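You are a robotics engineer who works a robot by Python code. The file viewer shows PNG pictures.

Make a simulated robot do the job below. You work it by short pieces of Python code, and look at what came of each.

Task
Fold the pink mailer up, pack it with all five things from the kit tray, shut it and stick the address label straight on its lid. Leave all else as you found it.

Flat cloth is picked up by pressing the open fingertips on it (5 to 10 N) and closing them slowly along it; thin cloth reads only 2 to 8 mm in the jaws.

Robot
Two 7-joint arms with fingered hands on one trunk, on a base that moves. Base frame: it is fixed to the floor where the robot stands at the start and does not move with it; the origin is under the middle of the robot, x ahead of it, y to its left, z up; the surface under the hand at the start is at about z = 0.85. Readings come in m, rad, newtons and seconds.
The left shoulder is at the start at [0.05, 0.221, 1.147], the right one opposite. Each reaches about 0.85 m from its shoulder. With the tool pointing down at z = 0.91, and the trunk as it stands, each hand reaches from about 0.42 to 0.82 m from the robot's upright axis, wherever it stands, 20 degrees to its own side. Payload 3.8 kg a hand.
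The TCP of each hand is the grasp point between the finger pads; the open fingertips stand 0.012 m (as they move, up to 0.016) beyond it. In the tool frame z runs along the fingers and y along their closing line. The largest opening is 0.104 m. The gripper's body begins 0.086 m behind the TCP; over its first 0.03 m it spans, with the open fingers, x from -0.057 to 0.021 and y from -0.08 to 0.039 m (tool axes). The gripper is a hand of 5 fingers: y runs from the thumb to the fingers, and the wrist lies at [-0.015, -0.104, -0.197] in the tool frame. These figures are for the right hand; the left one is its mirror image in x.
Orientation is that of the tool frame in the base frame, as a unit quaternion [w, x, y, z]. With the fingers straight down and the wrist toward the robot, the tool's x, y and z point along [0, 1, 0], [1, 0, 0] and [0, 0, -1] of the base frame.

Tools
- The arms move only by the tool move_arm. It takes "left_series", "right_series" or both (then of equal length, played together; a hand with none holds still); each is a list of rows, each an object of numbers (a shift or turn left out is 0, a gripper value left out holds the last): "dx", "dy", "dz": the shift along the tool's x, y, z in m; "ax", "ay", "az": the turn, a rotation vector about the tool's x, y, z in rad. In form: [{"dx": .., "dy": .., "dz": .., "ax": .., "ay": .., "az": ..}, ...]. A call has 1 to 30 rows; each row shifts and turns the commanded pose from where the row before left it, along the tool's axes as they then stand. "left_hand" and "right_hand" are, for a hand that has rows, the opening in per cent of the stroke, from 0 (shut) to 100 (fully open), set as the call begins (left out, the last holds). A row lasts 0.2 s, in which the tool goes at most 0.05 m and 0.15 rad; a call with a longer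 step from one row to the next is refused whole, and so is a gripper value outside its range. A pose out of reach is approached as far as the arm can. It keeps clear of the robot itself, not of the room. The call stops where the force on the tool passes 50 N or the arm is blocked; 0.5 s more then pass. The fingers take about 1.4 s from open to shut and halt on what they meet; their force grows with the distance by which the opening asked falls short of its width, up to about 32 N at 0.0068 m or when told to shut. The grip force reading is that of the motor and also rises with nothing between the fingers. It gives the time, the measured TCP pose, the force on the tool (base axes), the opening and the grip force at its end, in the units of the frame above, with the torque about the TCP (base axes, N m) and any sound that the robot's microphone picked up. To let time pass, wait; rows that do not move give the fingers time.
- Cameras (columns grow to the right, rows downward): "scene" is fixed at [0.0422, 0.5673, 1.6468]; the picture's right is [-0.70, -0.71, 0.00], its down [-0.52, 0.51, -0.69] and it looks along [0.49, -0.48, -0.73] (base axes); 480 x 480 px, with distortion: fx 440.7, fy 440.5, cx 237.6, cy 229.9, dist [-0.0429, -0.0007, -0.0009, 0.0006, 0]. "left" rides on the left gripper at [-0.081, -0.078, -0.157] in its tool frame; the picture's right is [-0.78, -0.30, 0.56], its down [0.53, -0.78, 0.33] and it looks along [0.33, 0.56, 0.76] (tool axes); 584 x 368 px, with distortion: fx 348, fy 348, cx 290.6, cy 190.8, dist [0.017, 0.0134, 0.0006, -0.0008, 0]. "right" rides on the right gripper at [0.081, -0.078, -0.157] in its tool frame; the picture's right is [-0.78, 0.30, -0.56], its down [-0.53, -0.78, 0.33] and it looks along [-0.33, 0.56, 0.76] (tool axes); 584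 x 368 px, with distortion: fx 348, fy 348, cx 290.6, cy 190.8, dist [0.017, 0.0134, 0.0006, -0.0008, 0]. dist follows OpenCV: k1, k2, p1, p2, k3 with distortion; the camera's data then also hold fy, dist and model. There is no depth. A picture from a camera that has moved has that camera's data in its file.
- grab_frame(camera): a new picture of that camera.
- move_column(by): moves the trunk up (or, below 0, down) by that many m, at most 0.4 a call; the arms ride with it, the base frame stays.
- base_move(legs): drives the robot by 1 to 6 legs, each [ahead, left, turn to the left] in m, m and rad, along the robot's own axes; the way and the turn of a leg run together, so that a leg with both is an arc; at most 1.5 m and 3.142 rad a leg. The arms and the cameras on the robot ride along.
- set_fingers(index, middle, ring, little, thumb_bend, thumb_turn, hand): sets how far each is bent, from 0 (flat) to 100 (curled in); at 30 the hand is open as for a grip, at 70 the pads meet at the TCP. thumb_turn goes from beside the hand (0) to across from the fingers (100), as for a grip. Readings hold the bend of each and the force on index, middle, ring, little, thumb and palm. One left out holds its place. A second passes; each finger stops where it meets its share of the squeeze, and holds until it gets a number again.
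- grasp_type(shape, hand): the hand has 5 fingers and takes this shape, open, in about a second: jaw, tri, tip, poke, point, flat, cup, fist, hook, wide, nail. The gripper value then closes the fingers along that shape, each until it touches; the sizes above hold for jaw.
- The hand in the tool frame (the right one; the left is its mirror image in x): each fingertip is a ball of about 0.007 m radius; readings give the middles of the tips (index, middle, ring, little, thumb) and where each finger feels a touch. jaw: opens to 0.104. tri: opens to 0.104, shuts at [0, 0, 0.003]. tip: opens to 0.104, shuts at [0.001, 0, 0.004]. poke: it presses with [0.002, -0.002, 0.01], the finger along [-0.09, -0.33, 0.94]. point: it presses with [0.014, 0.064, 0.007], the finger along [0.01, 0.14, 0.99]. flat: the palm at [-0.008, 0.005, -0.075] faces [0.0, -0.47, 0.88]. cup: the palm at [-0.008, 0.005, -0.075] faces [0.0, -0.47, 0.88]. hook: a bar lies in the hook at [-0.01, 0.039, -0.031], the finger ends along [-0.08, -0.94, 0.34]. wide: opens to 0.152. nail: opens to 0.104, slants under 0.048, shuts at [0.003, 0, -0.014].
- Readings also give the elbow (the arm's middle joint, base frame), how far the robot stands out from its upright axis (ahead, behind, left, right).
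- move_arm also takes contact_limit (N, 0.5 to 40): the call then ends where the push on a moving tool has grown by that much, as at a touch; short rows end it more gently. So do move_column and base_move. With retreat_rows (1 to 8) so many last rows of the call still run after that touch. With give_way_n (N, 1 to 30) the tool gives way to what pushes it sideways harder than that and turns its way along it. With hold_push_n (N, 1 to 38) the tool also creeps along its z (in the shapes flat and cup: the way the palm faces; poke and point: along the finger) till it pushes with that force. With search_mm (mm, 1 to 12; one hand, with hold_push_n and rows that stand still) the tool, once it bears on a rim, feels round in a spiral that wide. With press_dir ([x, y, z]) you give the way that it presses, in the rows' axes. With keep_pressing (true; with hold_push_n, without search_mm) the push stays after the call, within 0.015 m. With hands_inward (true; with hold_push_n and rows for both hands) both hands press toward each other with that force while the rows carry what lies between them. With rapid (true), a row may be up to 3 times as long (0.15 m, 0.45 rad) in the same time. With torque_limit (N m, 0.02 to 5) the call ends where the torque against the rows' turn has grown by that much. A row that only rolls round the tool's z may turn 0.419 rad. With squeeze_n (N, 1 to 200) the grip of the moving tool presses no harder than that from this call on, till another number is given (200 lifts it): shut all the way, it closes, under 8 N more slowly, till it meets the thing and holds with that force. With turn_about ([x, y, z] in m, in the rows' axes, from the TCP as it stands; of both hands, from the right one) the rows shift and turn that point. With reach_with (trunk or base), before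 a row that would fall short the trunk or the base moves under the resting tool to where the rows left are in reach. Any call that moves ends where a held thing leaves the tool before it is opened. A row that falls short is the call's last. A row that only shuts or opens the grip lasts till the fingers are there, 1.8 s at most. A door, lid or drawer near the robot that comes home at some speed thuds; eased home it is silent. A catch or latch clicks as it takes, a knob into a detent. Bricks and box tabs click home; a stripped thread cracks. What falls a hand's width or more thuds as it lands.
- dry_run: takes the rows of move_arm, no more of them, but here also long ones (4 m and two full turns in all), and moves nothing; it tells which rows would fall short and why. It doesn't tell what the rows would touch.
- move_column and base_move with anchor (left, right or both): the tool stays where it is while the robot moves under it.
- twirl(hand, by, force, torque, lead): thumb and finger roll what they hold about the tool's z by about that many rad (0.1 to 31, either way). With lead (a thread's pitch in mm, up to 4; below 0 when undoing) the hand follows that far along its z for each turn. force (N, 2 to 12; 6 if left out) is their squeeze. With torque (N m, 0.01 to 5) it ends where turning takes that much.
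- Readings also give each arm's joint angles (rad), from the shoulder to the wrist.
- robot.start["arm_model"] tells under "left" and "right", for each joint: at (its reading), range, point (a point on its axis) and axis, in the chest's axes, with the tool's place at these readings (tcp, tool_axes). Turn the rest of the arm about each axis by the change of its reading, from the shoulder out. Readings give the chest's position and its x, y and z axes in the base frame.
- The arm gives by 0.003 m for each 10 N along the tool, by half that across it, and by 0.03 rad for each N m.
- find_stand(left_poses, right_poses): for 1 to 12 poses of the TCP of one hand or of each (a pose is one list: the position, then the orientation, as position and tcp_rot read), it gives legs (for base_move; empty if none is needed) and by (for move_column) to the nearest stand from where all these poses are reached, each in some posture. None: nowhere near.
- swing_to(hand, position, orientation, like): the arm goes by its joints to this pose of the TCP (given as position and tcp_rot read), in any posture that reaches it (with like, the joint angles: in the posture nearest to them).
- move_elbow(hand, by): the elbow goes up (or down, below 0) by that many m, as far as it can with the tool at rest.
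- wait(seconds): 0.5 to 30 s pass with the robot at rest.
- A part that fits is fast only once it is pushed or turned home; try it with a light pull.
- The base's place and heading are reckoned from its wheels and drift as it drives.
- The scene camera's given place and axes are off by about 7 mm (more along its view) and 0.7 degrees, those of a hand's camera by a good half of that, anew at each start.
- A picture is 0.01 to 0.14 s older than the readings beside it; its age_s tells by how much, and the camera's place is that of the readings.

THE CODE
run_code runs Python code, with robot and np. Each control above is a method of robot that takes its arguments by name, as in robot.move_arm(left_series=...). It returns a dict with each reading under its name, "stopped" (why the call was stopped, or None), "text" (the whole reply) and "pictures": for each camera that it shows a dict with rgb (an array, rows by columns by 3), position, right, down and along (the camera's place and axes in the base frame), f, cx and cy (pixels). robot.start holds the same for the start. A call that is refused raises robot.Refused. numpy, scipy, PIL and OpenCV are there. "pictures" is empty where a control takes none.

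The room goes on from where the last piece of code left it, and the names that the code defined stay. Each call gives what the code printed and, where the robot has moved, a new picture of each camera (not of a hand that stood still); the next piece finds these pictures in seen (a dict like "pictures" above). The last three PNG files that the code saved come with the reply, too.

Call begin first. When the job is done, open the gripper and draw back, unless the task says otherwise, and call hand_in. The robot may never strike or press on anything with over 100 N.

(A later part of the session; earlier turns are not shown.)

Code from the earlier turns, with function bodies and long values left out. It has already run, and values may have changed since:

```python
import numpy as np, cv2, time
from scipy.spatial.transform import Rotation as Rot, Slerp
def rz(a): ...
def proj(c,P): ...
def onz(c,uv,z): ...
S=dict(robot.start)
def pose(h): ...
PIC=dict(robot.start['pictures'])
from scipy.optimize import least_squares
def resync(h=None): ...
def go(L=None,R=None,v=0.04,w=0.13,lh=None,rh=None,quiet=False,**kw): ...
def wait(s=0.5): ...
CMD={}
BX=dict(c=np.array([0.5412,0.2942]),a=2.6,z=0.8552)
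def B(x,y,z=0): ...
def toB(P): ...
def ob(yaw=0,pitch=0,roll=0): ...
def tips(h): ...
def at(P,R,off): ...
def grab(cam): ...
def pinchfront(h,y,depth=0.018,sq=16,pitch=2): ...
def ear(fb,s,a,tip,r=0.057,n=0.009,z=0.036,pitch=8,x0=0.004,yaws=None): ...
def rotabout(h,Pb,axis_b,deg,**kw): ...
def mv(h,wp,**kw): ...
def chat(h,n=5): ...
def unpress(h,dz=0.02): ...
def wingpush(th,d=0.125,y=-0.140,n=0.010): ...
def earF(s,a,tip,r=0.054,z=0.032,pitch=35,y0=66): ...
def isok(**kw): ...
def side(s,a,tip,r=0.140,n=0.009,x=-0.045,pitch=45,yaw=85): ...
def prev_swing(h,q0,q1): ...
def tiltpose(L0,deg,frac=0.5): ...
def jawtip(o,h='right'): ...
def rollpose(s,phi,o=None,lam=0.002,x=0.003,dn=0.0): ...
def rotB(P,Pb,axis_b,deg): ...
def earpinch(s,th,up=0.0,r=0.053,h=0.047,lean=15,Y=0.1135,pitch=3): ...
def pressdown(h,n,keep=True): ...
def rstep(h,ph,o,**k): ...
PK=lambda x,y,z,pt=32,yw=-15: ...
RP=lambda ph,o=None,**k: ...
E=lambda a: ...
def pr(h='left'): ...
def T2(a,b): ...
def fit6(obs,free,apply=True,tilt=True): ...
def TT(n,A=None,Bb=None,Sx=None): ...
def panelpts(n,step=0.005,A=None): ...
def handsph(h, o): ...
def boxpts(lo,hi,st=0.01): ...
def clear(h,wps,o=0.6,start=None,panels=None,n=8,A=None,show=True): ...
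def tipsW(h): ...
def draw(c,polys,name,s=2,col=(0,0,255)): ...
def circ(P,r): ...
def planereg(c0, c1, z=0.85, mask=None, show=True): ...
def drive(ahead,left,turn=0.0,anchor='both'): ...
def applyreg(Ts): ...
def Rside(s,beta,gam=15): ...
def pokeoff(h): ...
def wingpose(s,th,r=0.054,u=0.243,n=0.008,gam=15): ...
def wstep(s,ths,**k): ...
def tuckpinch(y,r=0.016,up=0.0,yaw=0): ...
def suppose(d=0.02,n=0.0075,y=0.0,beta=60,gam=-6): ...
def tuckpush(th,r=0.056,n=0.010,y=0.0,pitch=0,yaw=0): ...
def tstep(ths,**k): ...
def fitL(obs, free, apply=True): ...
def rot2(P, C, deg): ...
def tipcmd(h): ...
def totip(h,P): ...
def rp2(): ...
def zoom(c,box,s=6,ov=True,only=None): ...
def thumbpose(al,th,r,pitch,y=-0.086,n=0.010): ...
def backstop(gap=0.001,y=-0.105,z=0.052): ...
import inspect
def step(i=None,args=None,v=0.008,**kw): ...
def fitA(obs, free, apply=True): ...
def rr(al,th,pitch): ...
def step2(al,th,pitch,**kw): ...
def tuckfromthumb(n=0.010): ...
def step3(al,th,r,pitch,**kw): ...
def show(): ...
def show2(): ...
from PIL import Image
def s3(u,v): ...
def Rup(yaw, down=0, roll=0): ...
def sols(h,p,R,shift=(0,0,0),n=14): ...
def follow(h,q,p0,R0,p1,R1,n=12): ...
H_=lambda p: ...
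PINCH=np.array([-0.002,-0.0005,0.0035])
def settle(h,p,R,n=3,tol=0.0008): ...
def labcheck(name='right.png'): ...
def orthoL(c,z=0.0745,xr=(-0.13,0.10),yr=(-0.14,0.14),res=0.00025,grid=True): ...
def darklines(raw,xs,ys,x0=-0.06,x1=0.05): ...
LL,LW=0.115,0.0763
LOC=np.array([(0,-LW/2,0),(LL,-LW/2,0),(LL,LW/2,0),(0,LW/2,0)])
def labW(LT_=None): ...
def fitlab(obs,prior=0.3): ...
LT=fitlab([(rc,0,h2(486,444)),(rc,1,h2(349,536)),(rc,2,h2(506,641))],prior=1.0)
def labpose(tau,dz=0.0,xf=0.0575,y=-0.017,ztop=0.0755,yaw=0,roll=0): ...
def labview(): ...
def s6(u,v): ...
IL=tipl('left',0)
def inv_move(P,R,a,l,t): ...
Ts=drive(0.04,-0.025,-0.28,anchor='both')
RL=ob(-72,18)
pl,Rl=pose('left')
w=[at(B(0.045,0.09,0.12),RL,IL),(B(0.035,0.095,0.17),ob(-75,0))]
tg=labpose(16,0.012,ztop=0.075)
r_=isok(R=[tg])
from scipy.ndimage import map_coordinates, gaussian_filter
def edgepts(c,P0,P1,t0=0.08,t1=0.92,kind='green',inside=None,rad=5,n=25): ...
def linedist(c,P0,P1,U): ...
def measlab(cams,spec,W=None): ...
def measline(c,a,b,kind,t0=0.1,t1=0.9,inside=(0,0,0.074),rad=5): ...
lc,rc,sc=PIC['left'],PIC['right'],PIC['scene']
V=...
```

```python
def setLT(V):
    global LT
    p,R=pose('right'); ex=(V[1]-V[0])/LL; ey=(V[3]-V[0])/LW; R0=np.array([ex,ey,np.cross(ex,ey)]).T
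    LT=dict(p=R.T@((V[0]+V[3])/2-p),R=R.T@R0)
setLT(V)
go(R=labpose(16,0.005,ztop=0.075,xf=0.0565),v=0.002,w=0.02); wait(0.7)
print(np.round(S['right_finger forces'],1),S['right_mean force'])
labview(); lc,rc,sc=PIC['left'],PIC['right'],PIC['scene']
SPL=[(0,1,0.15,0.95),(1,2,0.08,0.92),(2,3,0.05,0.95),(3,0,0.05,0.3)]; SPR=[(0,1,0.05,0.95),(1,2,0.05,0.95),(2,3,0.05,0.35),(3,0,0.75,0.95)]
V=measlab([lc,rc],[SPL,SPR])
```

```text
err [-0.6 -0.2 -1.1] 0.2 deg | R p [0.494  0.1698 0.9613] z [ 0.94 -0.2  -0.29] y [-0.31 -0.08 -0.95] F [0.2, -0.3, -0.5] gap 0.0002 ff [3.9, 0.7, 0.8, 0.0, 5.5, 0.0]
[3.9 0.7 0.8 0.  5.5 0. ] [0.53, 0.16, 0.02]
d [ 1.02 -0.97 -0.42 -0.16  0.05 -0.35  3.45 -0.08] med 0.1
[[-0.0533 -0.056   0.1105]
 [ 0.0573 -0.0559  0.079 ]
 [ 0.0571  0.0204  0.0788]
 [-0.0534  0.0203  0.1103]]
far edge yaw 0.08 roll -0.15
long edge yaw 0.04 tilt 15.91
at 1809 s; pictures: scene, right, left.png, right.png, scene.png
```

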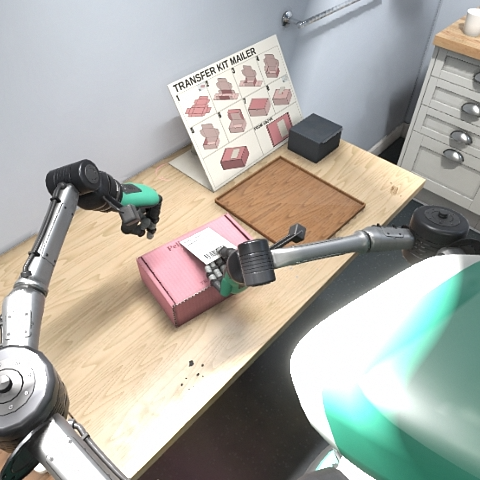

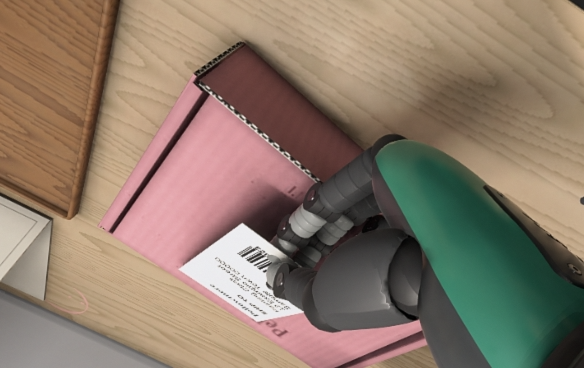

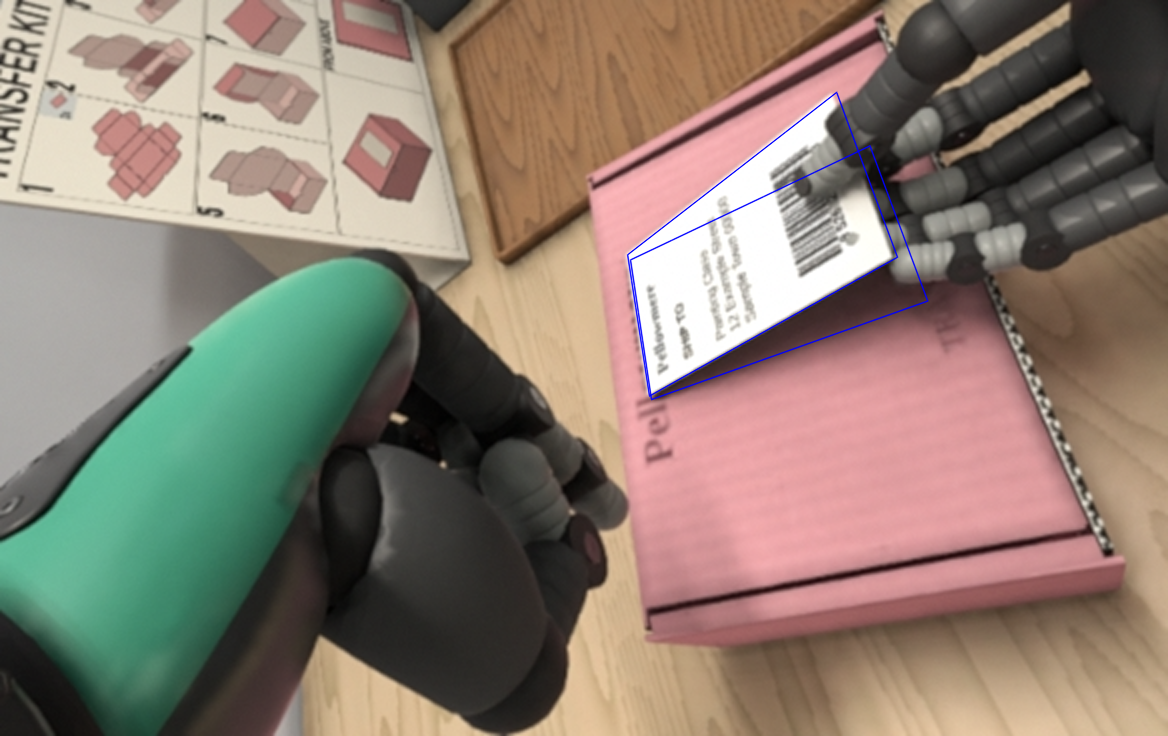

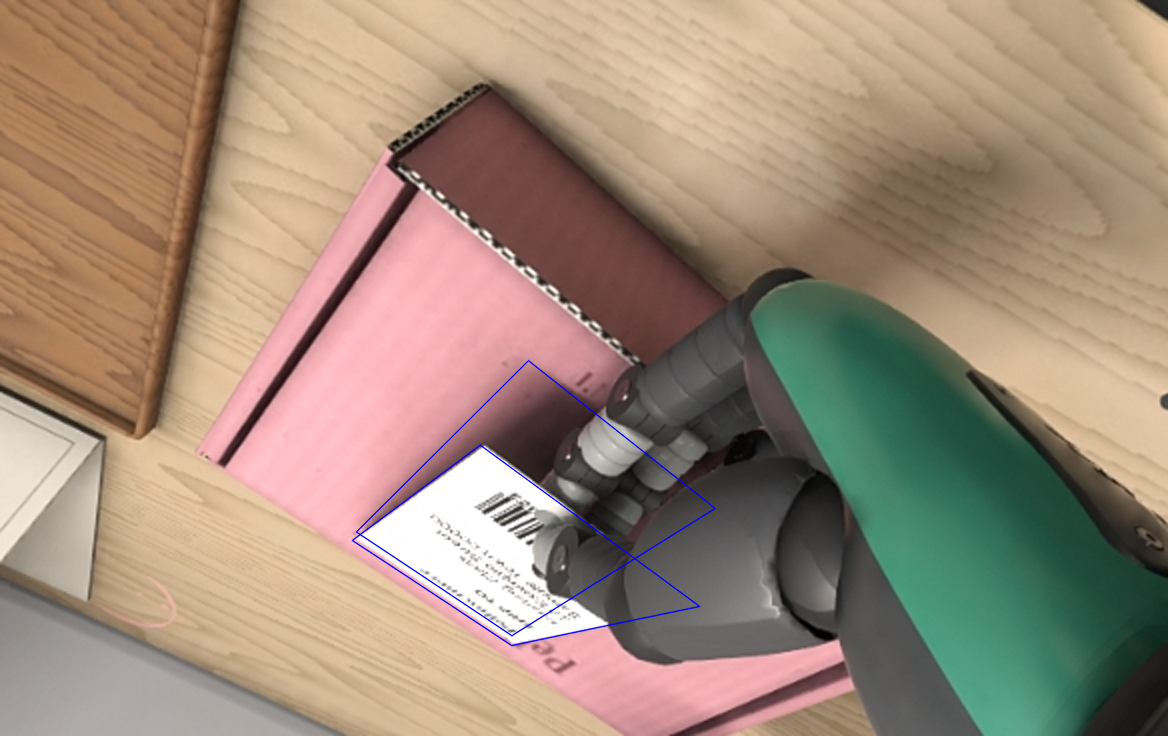

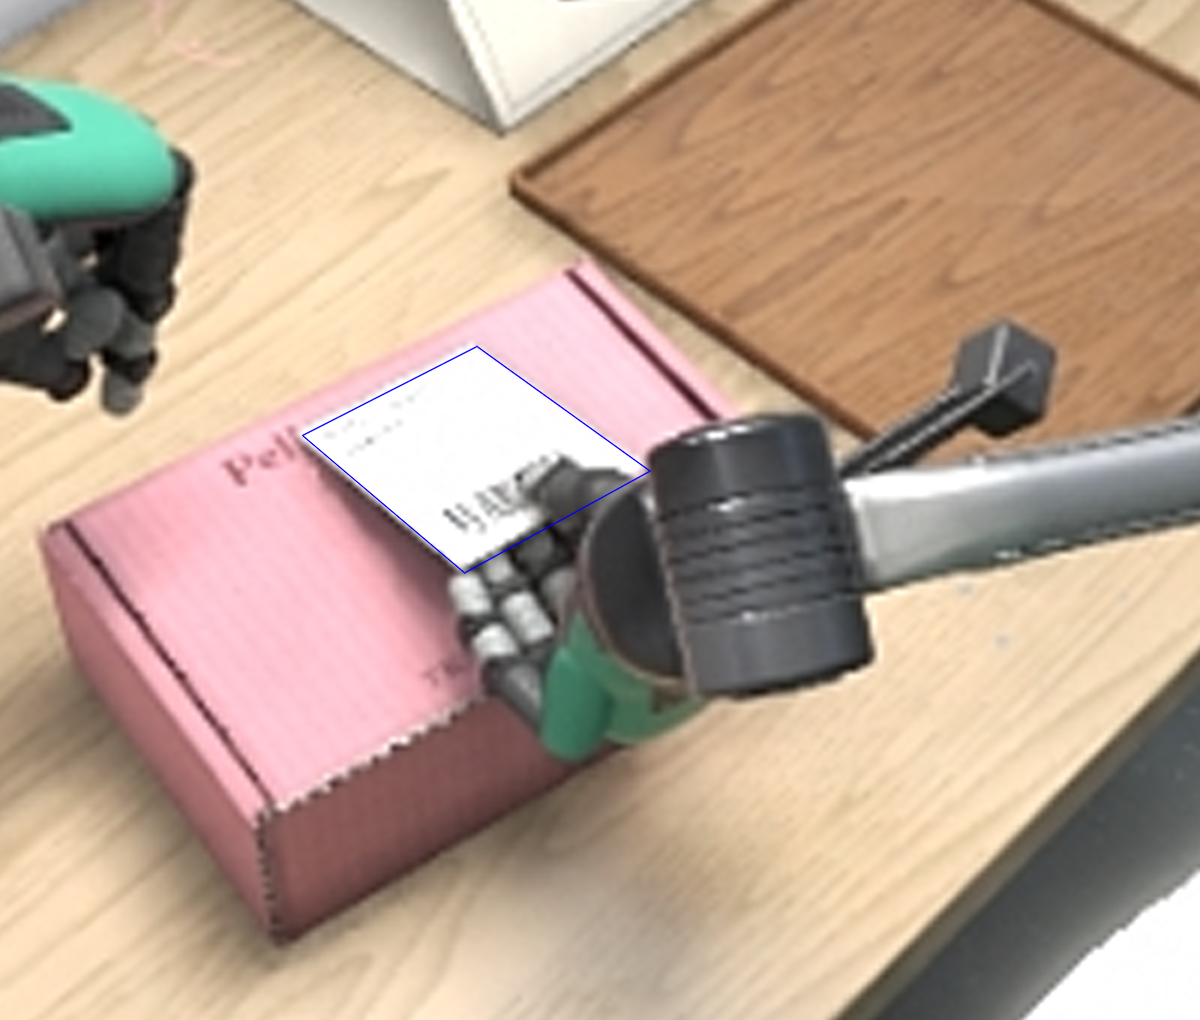

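```python
setLT(V)
c=CMD['right']
go(R=(c[0]+np.array([0,0,-0.0042]),c[1]),v=0.001,quiet=True); wait(0.6)
print(np.round(S['right_finger forces'],1),S['right_mean force'],S['right_touch']); print(np.array([toB(a) for a in labW()]).round(4))
lc,rc=grab('left'),grab('right'); V=measlab([lc,rc],[SPL,SPR])
RL=ob(-78,14)
w=[at(B(0.052,0.03,0.135),RL,IL),at(B(0.0496,-0.018,0.105),RL,IL)]
r_=isok(L=w+[at(B(0.0496,-0.018,0.078),RL,IL)]); print(r_); assert r_=='ok'
def handgap(pl,Rl):
    A,ra,na=handsph('left',0); Bq,rb,nb=handsph('right',0); p,R=pose('right')
    D=np.linalg.norm((pl+A@Rl.T)[:,None]-(p+Bq@R.T)[None],axis=2)-ra[:,None]-rb[None]; i,j=np.unravel_index(D.argmin(),D.shape); return round(D[i,j],3),na[i],nb[j]
print([handgap(*a) for a in w+[at(B(0.0496,-0.018,0.082),RL,IL)]])
go(L=w,v=0.012); wait(0.5); print(np.array(tips('left'))[0].round(4))
labview()
```

```text
[3.8 3.3 0.3 0.1 5.6 0.1] [-0.07, -0.33, 1.69] [[0.0064, -0.0009, 0.003], [-0.0136, 0.0375, -0.0225], [-0.0275, -0.0042, -0.0001], None, [-0.0003, -0.0023, 0.0026]]
[[-0.0515 -0.0569  0.107 ]
 [ 0.0591 -0.057   0.0754]
 [ 0.0592  0.0193  0.0754]
 [-0.0514  0.0194  0.1069]]
d [-2.31  1.97  1.62 -0.31  0.93  1.03 -0.41 -1.26] med 0.34
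[[-0.0531 -0.0563  0.1095]
 [ 0.057  -0.0544  0.0761]
 [ 0.0556  0.0219  0.0761]
 [-0.0544  0.02    0.1094]]
far edge yaw 1.02 roll -0.06
long edge yaw 1.01 tilt 16.85
ok
[(np.float64(0.086), 'fing', 'thumb'), (np.float64(0.069), 'thumb', 'thumb'), (np.float64(0.066), 'thumb', 'thumb')]
 err [ 0.4 -0.7 -0.7] 0.3 deg | L p [0.5929 0.1583 0.9604] z [ 0.01 -0.24 -0.97] y [ 0.04 -0.97  0.24] F [0.4, 0.3, 0.0] gap 0.0 ff [0.0, 0.1, 0.0, 0.0, 0.0, 0.0]
[ 0.0502 -0.0166  0.1034]
at 1814 s; pictures: scene, right, left, left.png, right.png, scene.png
```

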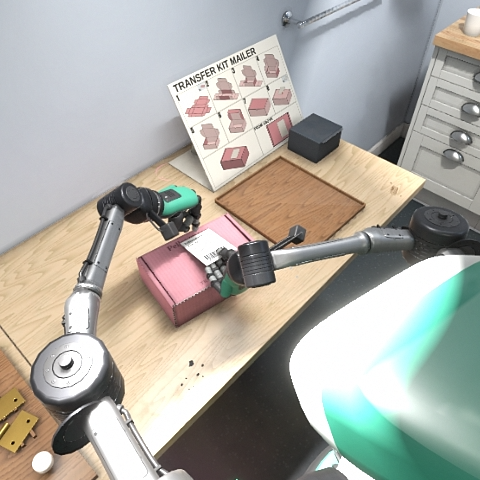

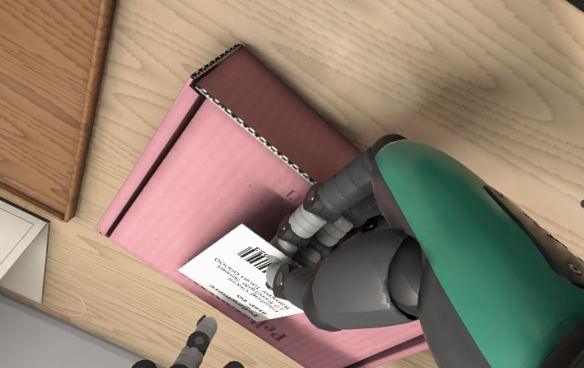

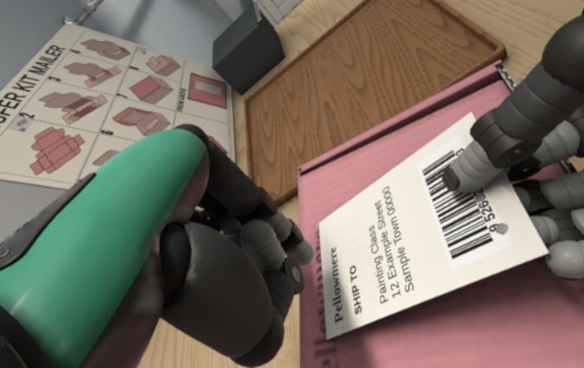

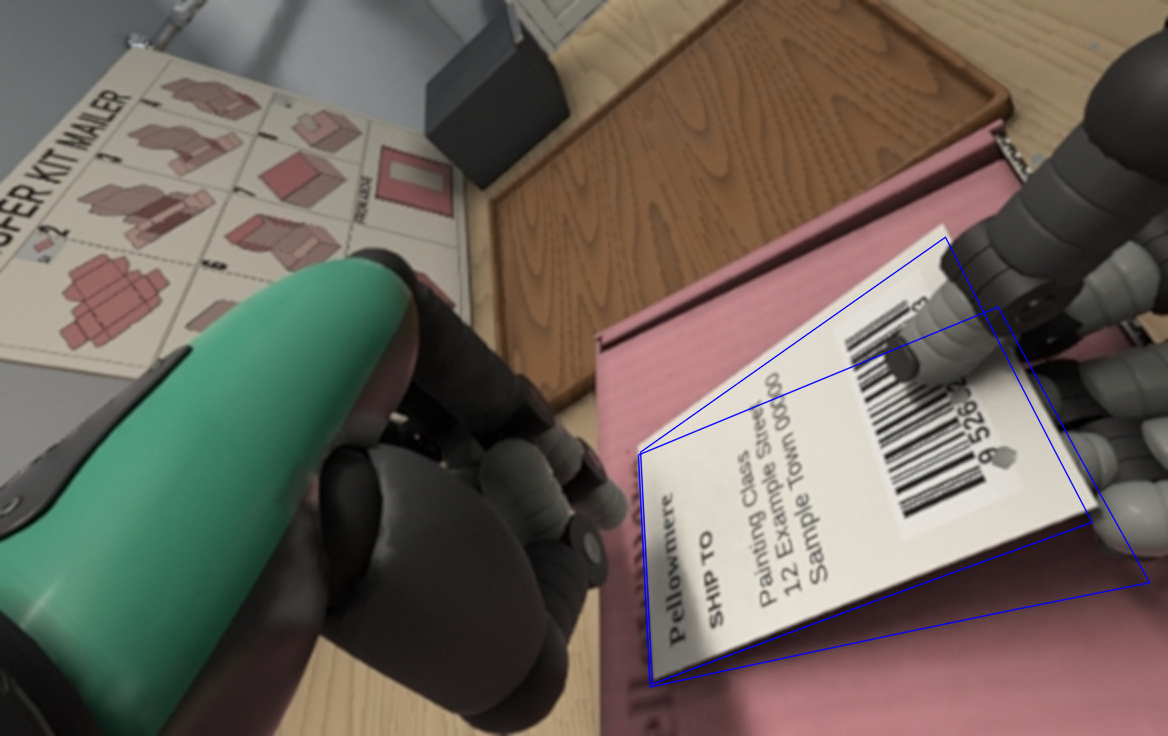

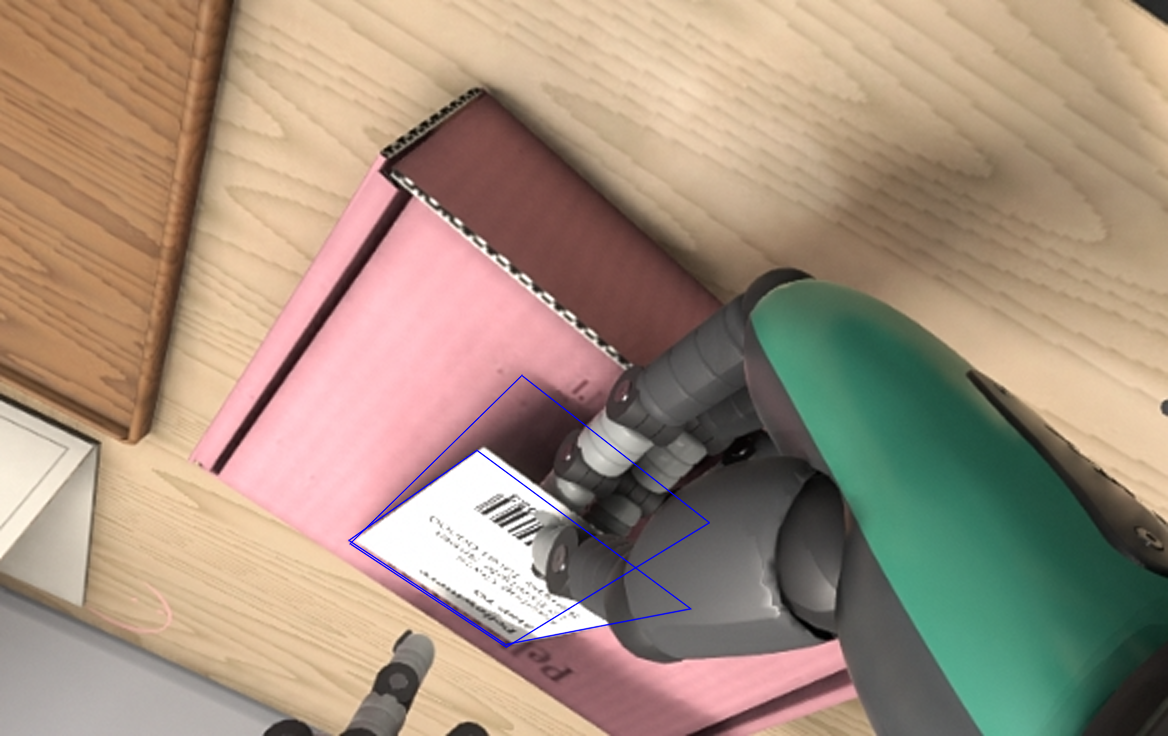

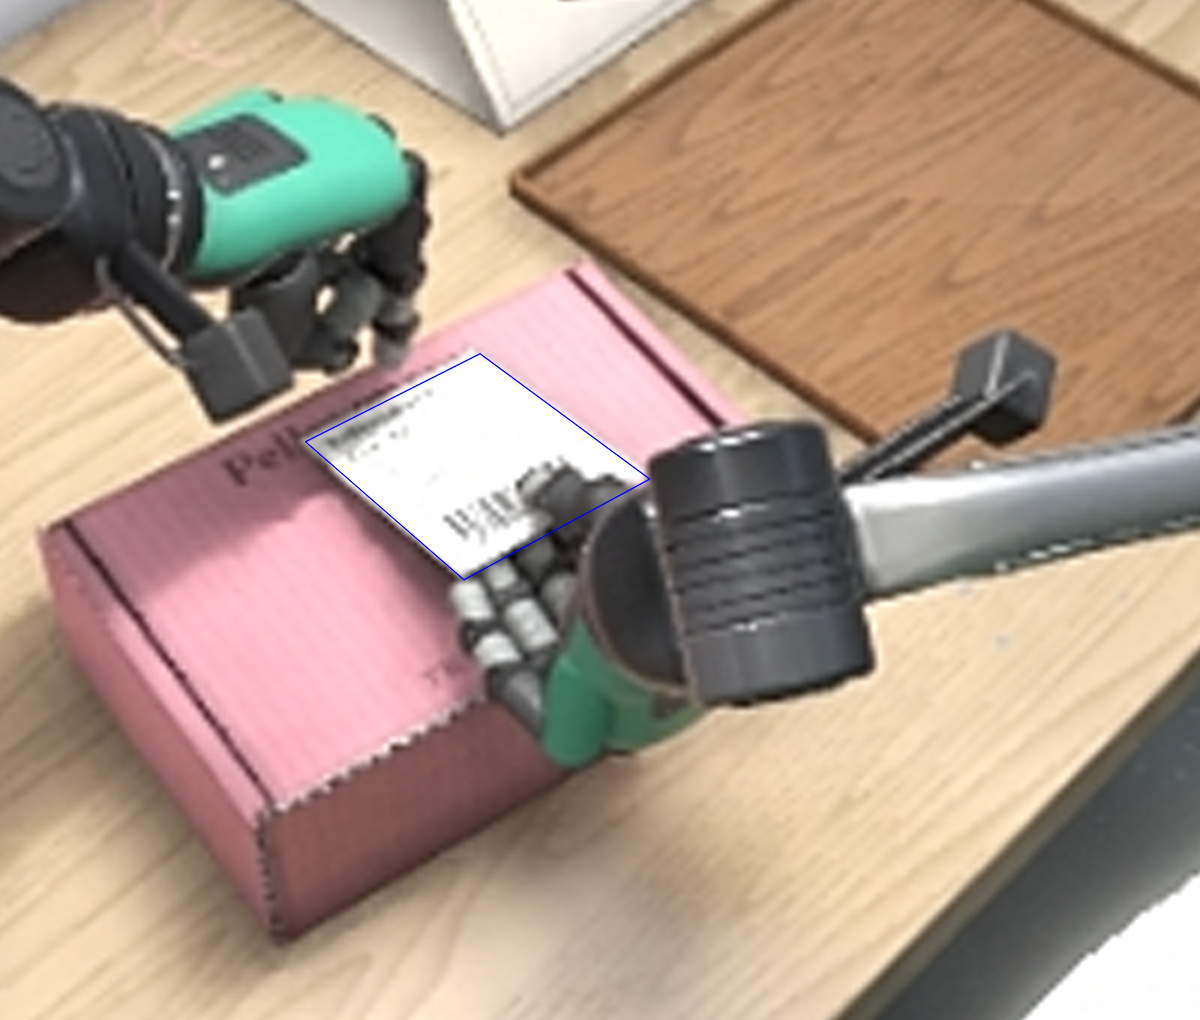

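```python
setLT(V); lc,rc=PIC['left'],PIC['right']
SPL2=[(0,1,0.05,0.95),(1,2,0.08,0.92),(2,3,0.05,0.95),(3,0,0.03,0.25)]
V=measlab([lc,rc],[SPL2,SPR]); setLT(V); V=measlab([lc,rc],[SPL2,SPR]); setLT(V)
def lidlines(lc):
    measline(lc,(0.0755,-0.107,0.074),(0.0755,0.03,0.074),'pink',0.03,0.25,rad=6)
    measline(lc,(-0.07,-0.1195,0.076),(0.07,-0.1195,0.076),'pink',rad=7)
lidlines(lc)
go(R=labpose(18.5,0.0015,ztop=0.075,xf=0.057),v=0.001,w=0.02); wait(0.7)
print(np.round(S['right_finger forces'],1),S['right_mean force'],S['right_touch'])
lc,rc=grab('left'),grab('right'); V=measlab([lc,rc],[SPL2,SPR]); setLT(V); V=measlab([lc,rc],[SPL2,SPR]); setLT(V)
labview()
```

```text
d [-1.35 -0.1   1.84 -0.29  0.37 -0.69  2.11 -3.78] med 0.34
[[-0.0547 -0.0559  0.112 ]
 [ 0.0552 -0.0554  0.0779]
 [ 0.0546  0.0209  0.0772]
 [-0.0553  0.0204  0.1113]]
far edge yaw 0.45 roll -0.53
long edge yaw 0.28 tilt 17.21
d [ 0.02  0.02  0.01 -0.06  0.02  0.03  1.93 -3.72] med 0.31
[[-0.0546 -0.0559  0.112 ]
 [ 0.0552 -0.0553  0.078 ]
 [ 0.0546  0.021   0.0772]
 [-0.0553  0.0204  0.1113]]
far edge yaw 0.50 roll -0.58
long edge yaw 0.32 tilt 17.23
  line (0.0755, -0.107, 0.074) (0.0755, 0.03, 0.074) n 25 offset 0.0726 yaw 2.04
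  line (-0.07, -0.1195, 0.076) (0.07, -0.1195, 0.076) n 25 offset -0.1207 yaw -0.19
 err [ 0.2 -0.7 -0.6] 0.1 deg | R p [0.4969 0.1697 0.9573] z [ 0.93 -0.2  -0.32] y [-0.33 -0.06 -0.94] F [-2.2, -1.0, 1.1] gap 0.0002 ff [4.2, 3.1, 0.8, 0.1, 5.4, 0.0]
[4.2 2.  0.8 0.  5.4 0.1] [-1.03, -0.08, 1.66] [[0.006, -0.0001, 0.0026], [-0.0118, 0.0391, -0.0233], [-0.0274, -0.0035, 0.0011], None, [-0.0016, -0.0026, 0.0035]]
Traceback (most recent call last):
  File "code292", line 10, in <module>
    lc,rc=grab('left'),grab('right'); V=measlab([lc,rc],[SPL2,SPR]); setLT(V); V=measlab([lc,rc],[SPL2,SPR]); setLT(V)
                                        ~~~~~~~^^^^^^^^^^^^^^^^^^^^
  File "code289", line 27, in measlab
    s_=least_squares(f,np.zeros(6+2*(len(cams)-1)),loss='soft_l1',f_scale=0.4); V=un(s_.x)
  File "code289", line 26, in f
    return np.r_[np.concatenate([linedist(cams[ci],V[i],V[j],U-off[ci]) for ci,i,j,U in E]),x[:3]*0.2,x[6:]*0.7]
                                                             ~^~~~~~~~
ValueError: operands could not be broadcast together with shapes (0,) (2,)
at 1816 s; pictures: scene, right
```

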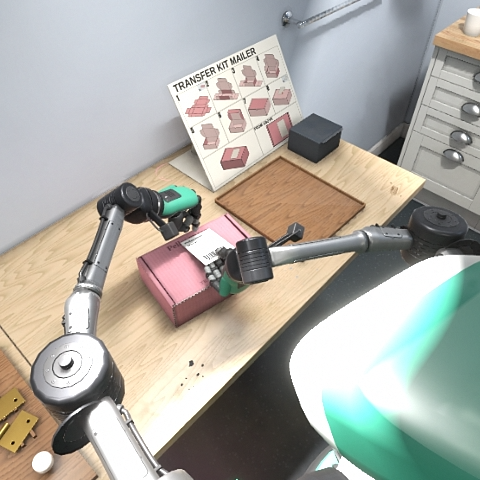

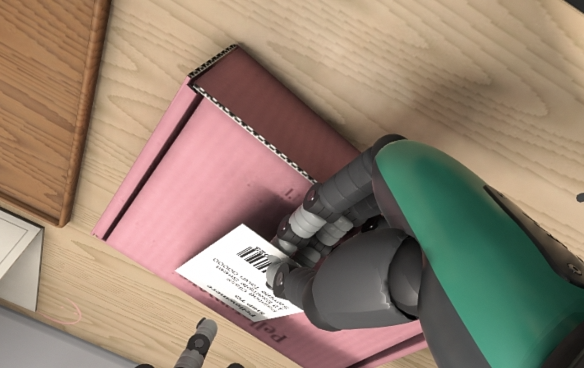

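```python
p,R=pose('right'); print('knuckle',toB(p+R@np.array(S['right_touch'][1])).round(4))
c=CMD['right']
go(R=(c[0]+np.array([0,0,0.004]),c[1]),v=0.001,quiet=True); wait(0.7)
print(np.round(S['right_finger forces'],1),S['right_mean force'],S['right_touch']); print(np.array([toB(a) for a in labW()]).round(4))
labview()
```

```text
knuckle [-0.0786 -0.0116  0.0727]
[4.  0.7 0.7 0.  5.4 0. ] [0.27, -0.21, 0.0] [[0.0065, -0.0007, 0.0024], [-0.0106, -0.0019, 0.0023], [-0.0276, -0.004, 0.0017], None, [-0.0004, -0.0024, 0.0029]]
[[-0.0514 -0.0557  0.1155]
 [ 0.0578 -0.0555  0.0793]
 [ 0.0577  0.0208  0.0795]
 [-0.0515  0.0206  0.1156]]
at 1817 s; pictures: scene, right, left.png, right.png, scene.png
```

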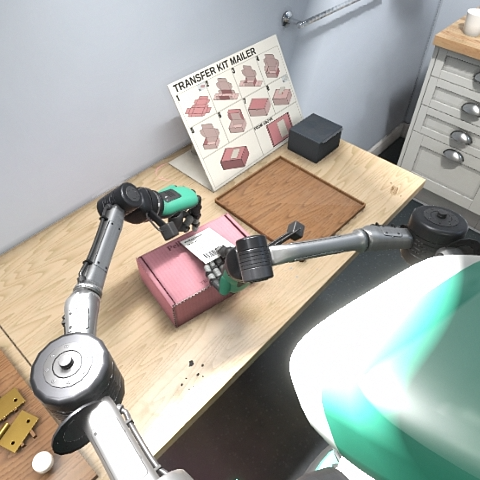

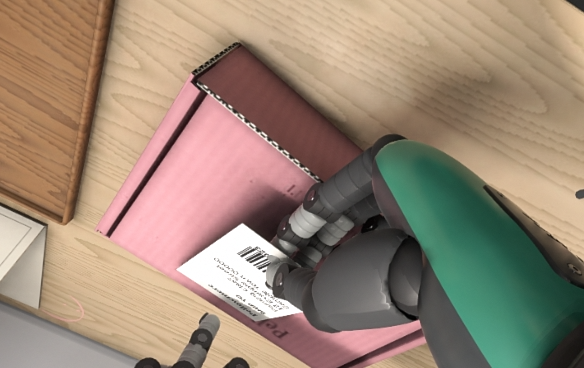

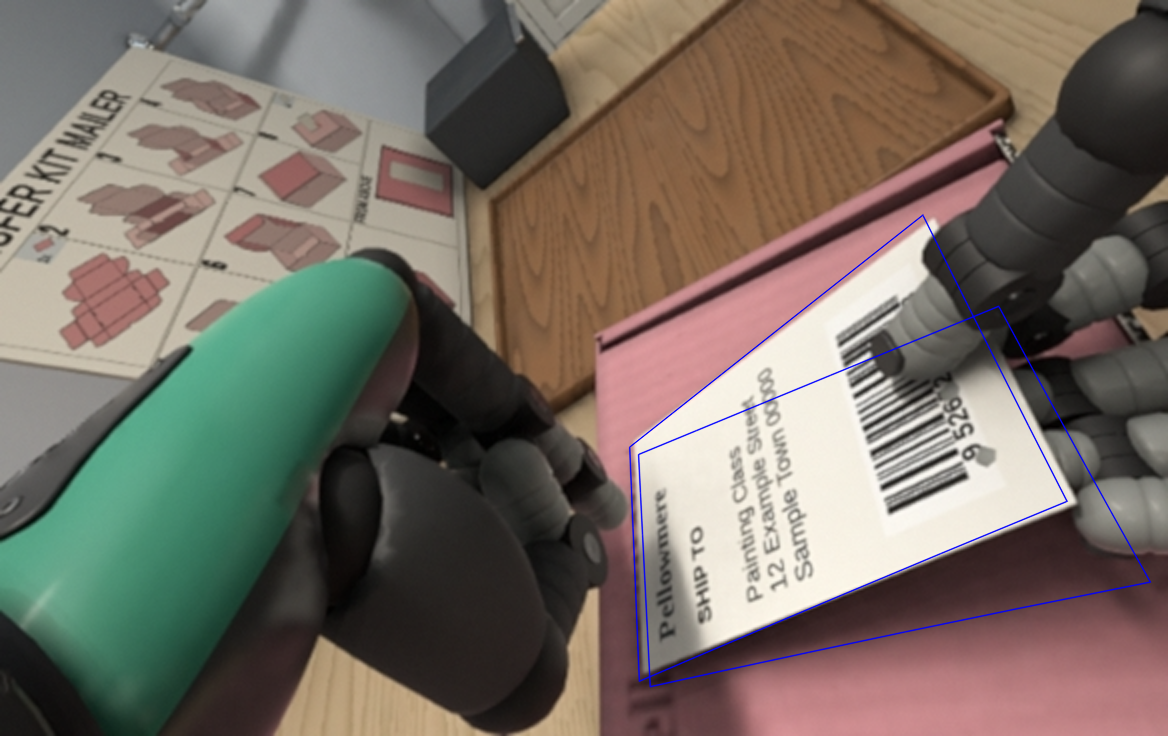

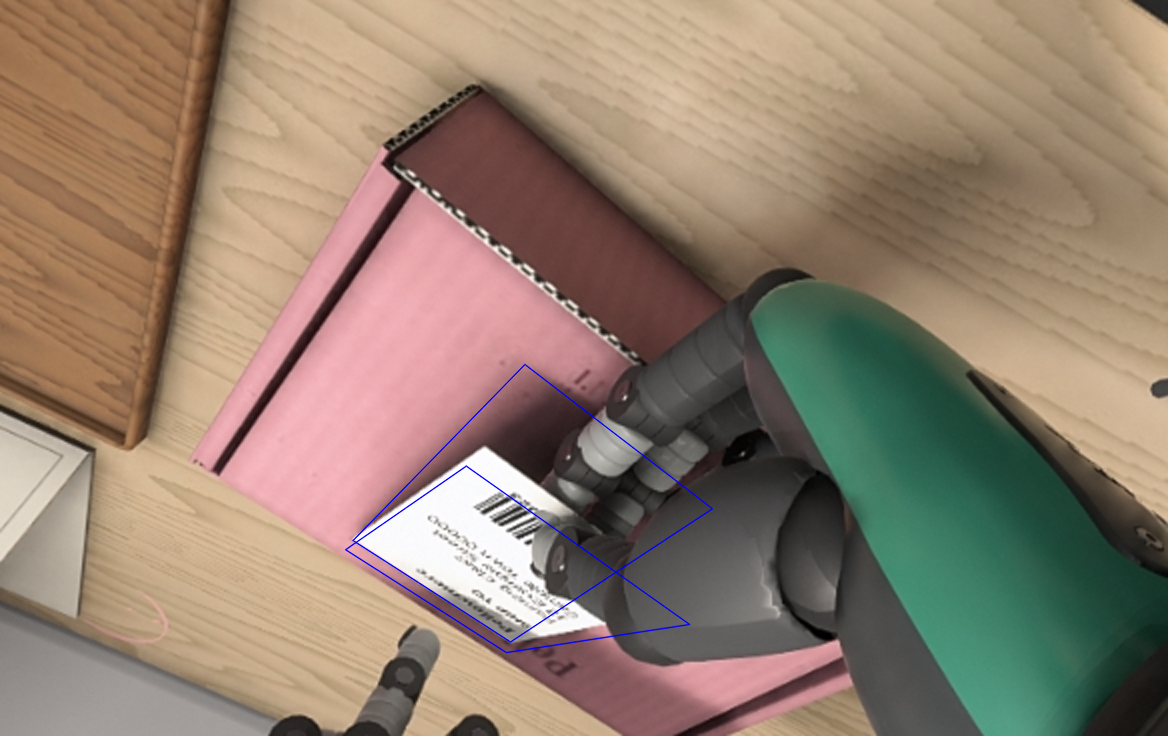

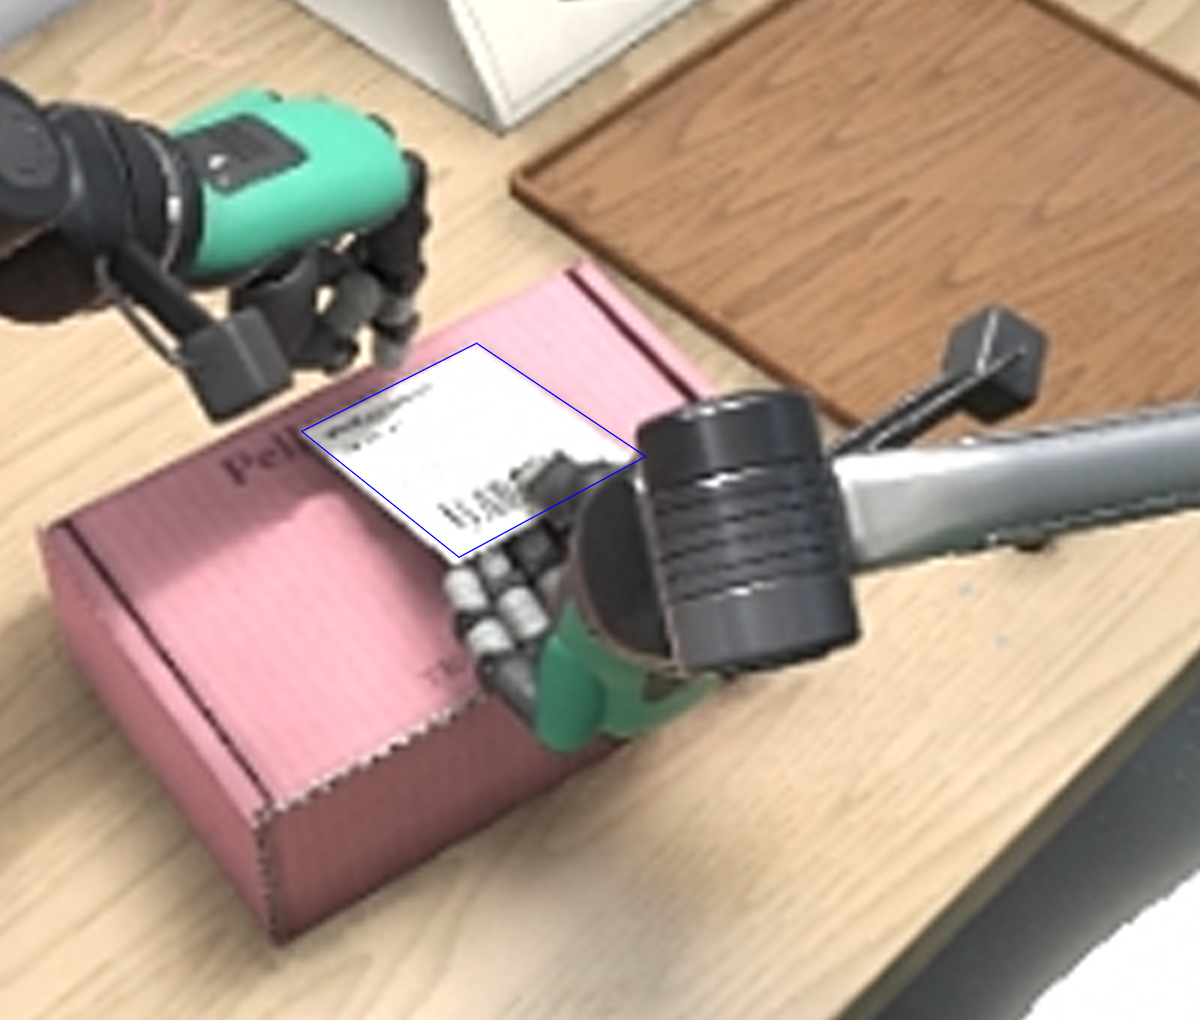

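```python
def measlab1(c,spec,W=None,it=2,rad=8):
    W=labW() if W is None else W
    for k in range(it):
        cen=W.mean(0); E=[(i,j,edgepts(c,W[i],W[j],t0,t1,'green',cen,rad=rad if k==0 else 3)) for i,j,t0,t1 in spec]; E=[e for e in E if len(e[2])>3]
        ex=(W[1]-W[0])/LL; ey=(W[3]-W[0])/LW; R0=np.array([ex,ey,np.cross(ex,ey)]).T
        un=lambda x: cen+x[:3]*0.001+(LOC-LOC.mean(0))@(R0@Rot.from_rotvec(np.radians(x[3:6])).as_matrix()).T
        f=lambda x: np.r_[np.concatenate([linedist(c,un(x)[i],un(x)[j],U) for i,j,U in E]),x[:3]*0.1]
        s_=least_squares(f,np.zeros(6),loss='soft_l1',f_scale=0.3); W=un(s_.x)
    Vb=np.array([toB(a) for a in W]); print('med',np.median(np.abs(s_.fun)).round(2),Vb.round(4).tolist())
    d=Vb[2]-Vb[1]; e=Vb[1]-Vb[0]; print('far edge yaw %.2f roll %.2f | long edge yaw %.2f tilt %.2f'%(-np.degrees(np.arctan2(d[0],d[1])),np.degrees(np.arctan2(d[2],d[1])),np.degrees(np.arctan2(e[1],e[0])),np.degrees(np.arctan2(-e[2],e[0]))))
    return W
lc=PIC['left']
V=measlab1(lc,SPL2)
U=np.vstack([edgepts(lc,B(0.073,-0.107,0.074),B(0.073,0.03,0.074),a,b,'pink',B(0,0,0.074),6) for a,b in ((0.03,0.25),(0.72,0.97))])
P=np.array([toB(p) for p in onz(lc,U,BX['z']+0.074)]); print(P[::4,:2].round(4).T); k=np.polyfit(P[:,1],P[:,0],1); print('back edge yaw',-np.degrees(k[0]),k[1])
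measline(lc,(-0.07,-0.1195,0.076),(0.07,-0.1195,0.076),'pink',rad=7)
Image.fromarray(orthoL(lc)[0]).save('a.png')
```

```text
med 0.09 [[-0.0535, -0.0562, 0.113], [0.0563, -0.0575, 0.0788], [0.0571, 0.0188, 0.0784], [-0.0527, 0.0201, 0.1126]]
far edge yaw -0.60 roll -0.25 | long edge yaw -0.68 tilt 17.30
[[ 0.076   0.0762  0.0761  0.076   0.0759  0.0756  0.0759  0.0742  0.0746  0.0737  0.0749  0.0744  0.0704]
 [-0.1045 -0.0995 -0.0944 -0.0892 -0.0841 -0.079  -0.074  -0.0043  0.0013  0.0072  0.0127  0.0185  0.0249]]
back edge yaw 0.9790668325809638 0.07444504714780699
  line (-0.07, -0.1195, 0.076) (0.07, -0.1195, 0.076) n 25 offset -0.1206 yaw -0.15
at 1817 s; pictures: a.png
```

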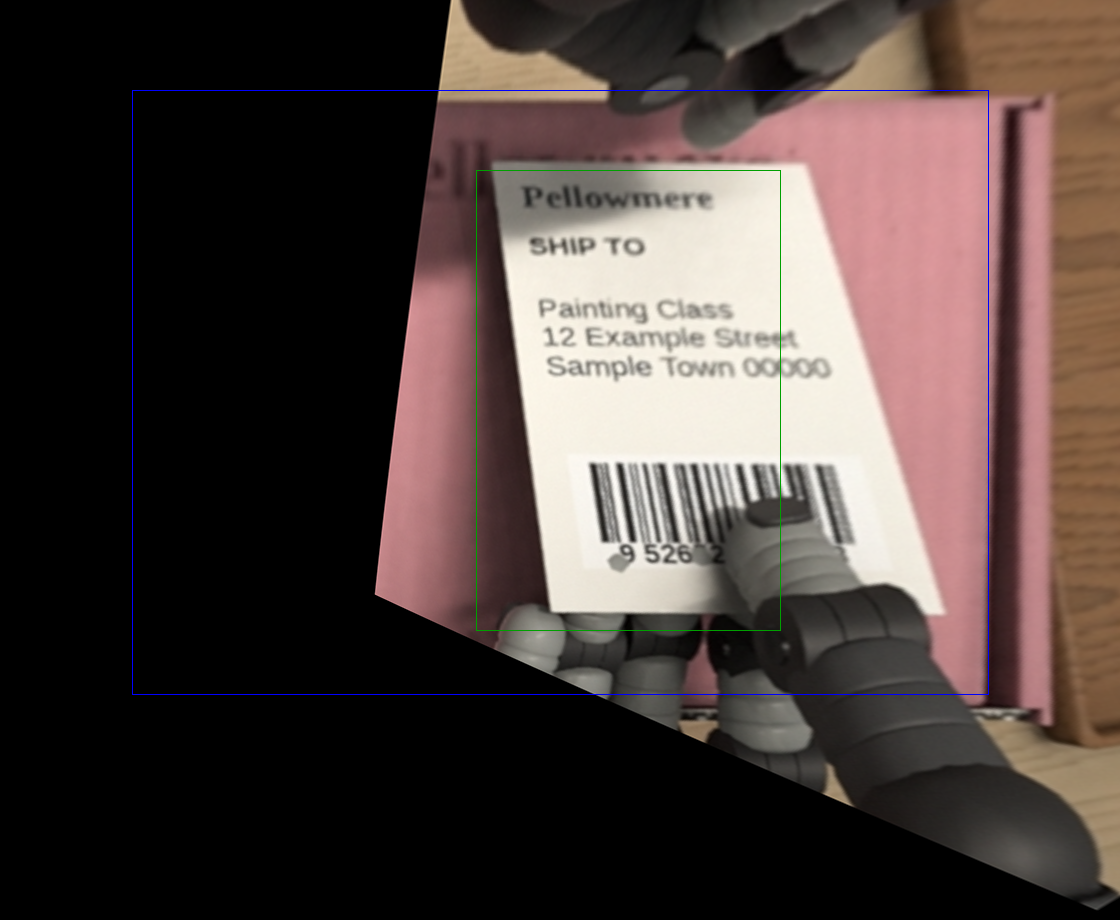

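```python
setLT(V)
p,R=pose('right'); pc,Rc=CMD['right']
Rb=rz(BX['a']); dR=Rb@Rot.from_euler('ZY',[0.7,1.7],degrees=True).as_matrix()@Rb.T
pv=pc+Rc@PINCH
go(R=(pv+dR@(pc-pv)+np.array([0,0,0.0003]),dR@Rc),v=0.001,w=0.01,quiet=True); wait(0.7)
print(np.round(S['right_finger forces'],1),S['right_mean force'],S['right_touch'])
V=measlab1(grab('left'),SPL2); setLT(V)
go(L=at(B(0.0485,-0.018,0.092),RL,IL),v=0.003,quiet=True); wait(0.5); print(np.array(tips('left'))[0].round(4),S['left_finger forces'])
V=measlab1(grab('left'),[(0,1,0.05,0.95),(1,2,0.6,0.95),(2,3,0.05,0.95),(3,0,0.03,0.25)])
labview()
```

```text
[4.  0.5 0.9 0.  5.3 0. ] [0.11, 0.25, -0.4] [[0.0066, 0.0, 0.0031], [-0.0084, -0.0024, 0.0034], [-0.0269, -0.0037, 0.0008], None, [0.0005, -0.0012, 0.0028]]
med 0.09 [[-0.0533, -0.0559, 0.1142], [0.0556, -0.0567, 0.0774], [0.056, 0.0196, 0.0767], [-0.0529, 0.0204, 0.1136]]
far edge yaw -0.27 roll -0.50 | long edge yaw -0.44 tilt 18.70
[ 0.0487 -0.0158  0.0916] [0.0, 0.0, 0.0, 0.0, 0.0, 0.0]
med 0.09 [[-0.0532, -0.0559, 0.1134], [0.0557, -0.0566, 0.0766], [0.056, 0.0197, 0.0758], [-0.0529, 0.0204, 0.1127]]
far edge yaw -0.19 roll -0.56 | long edge yaw -0.38 tilt 18.69
at 1821 s; pictures: scene, left, left.png, right.png, scene.png
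```

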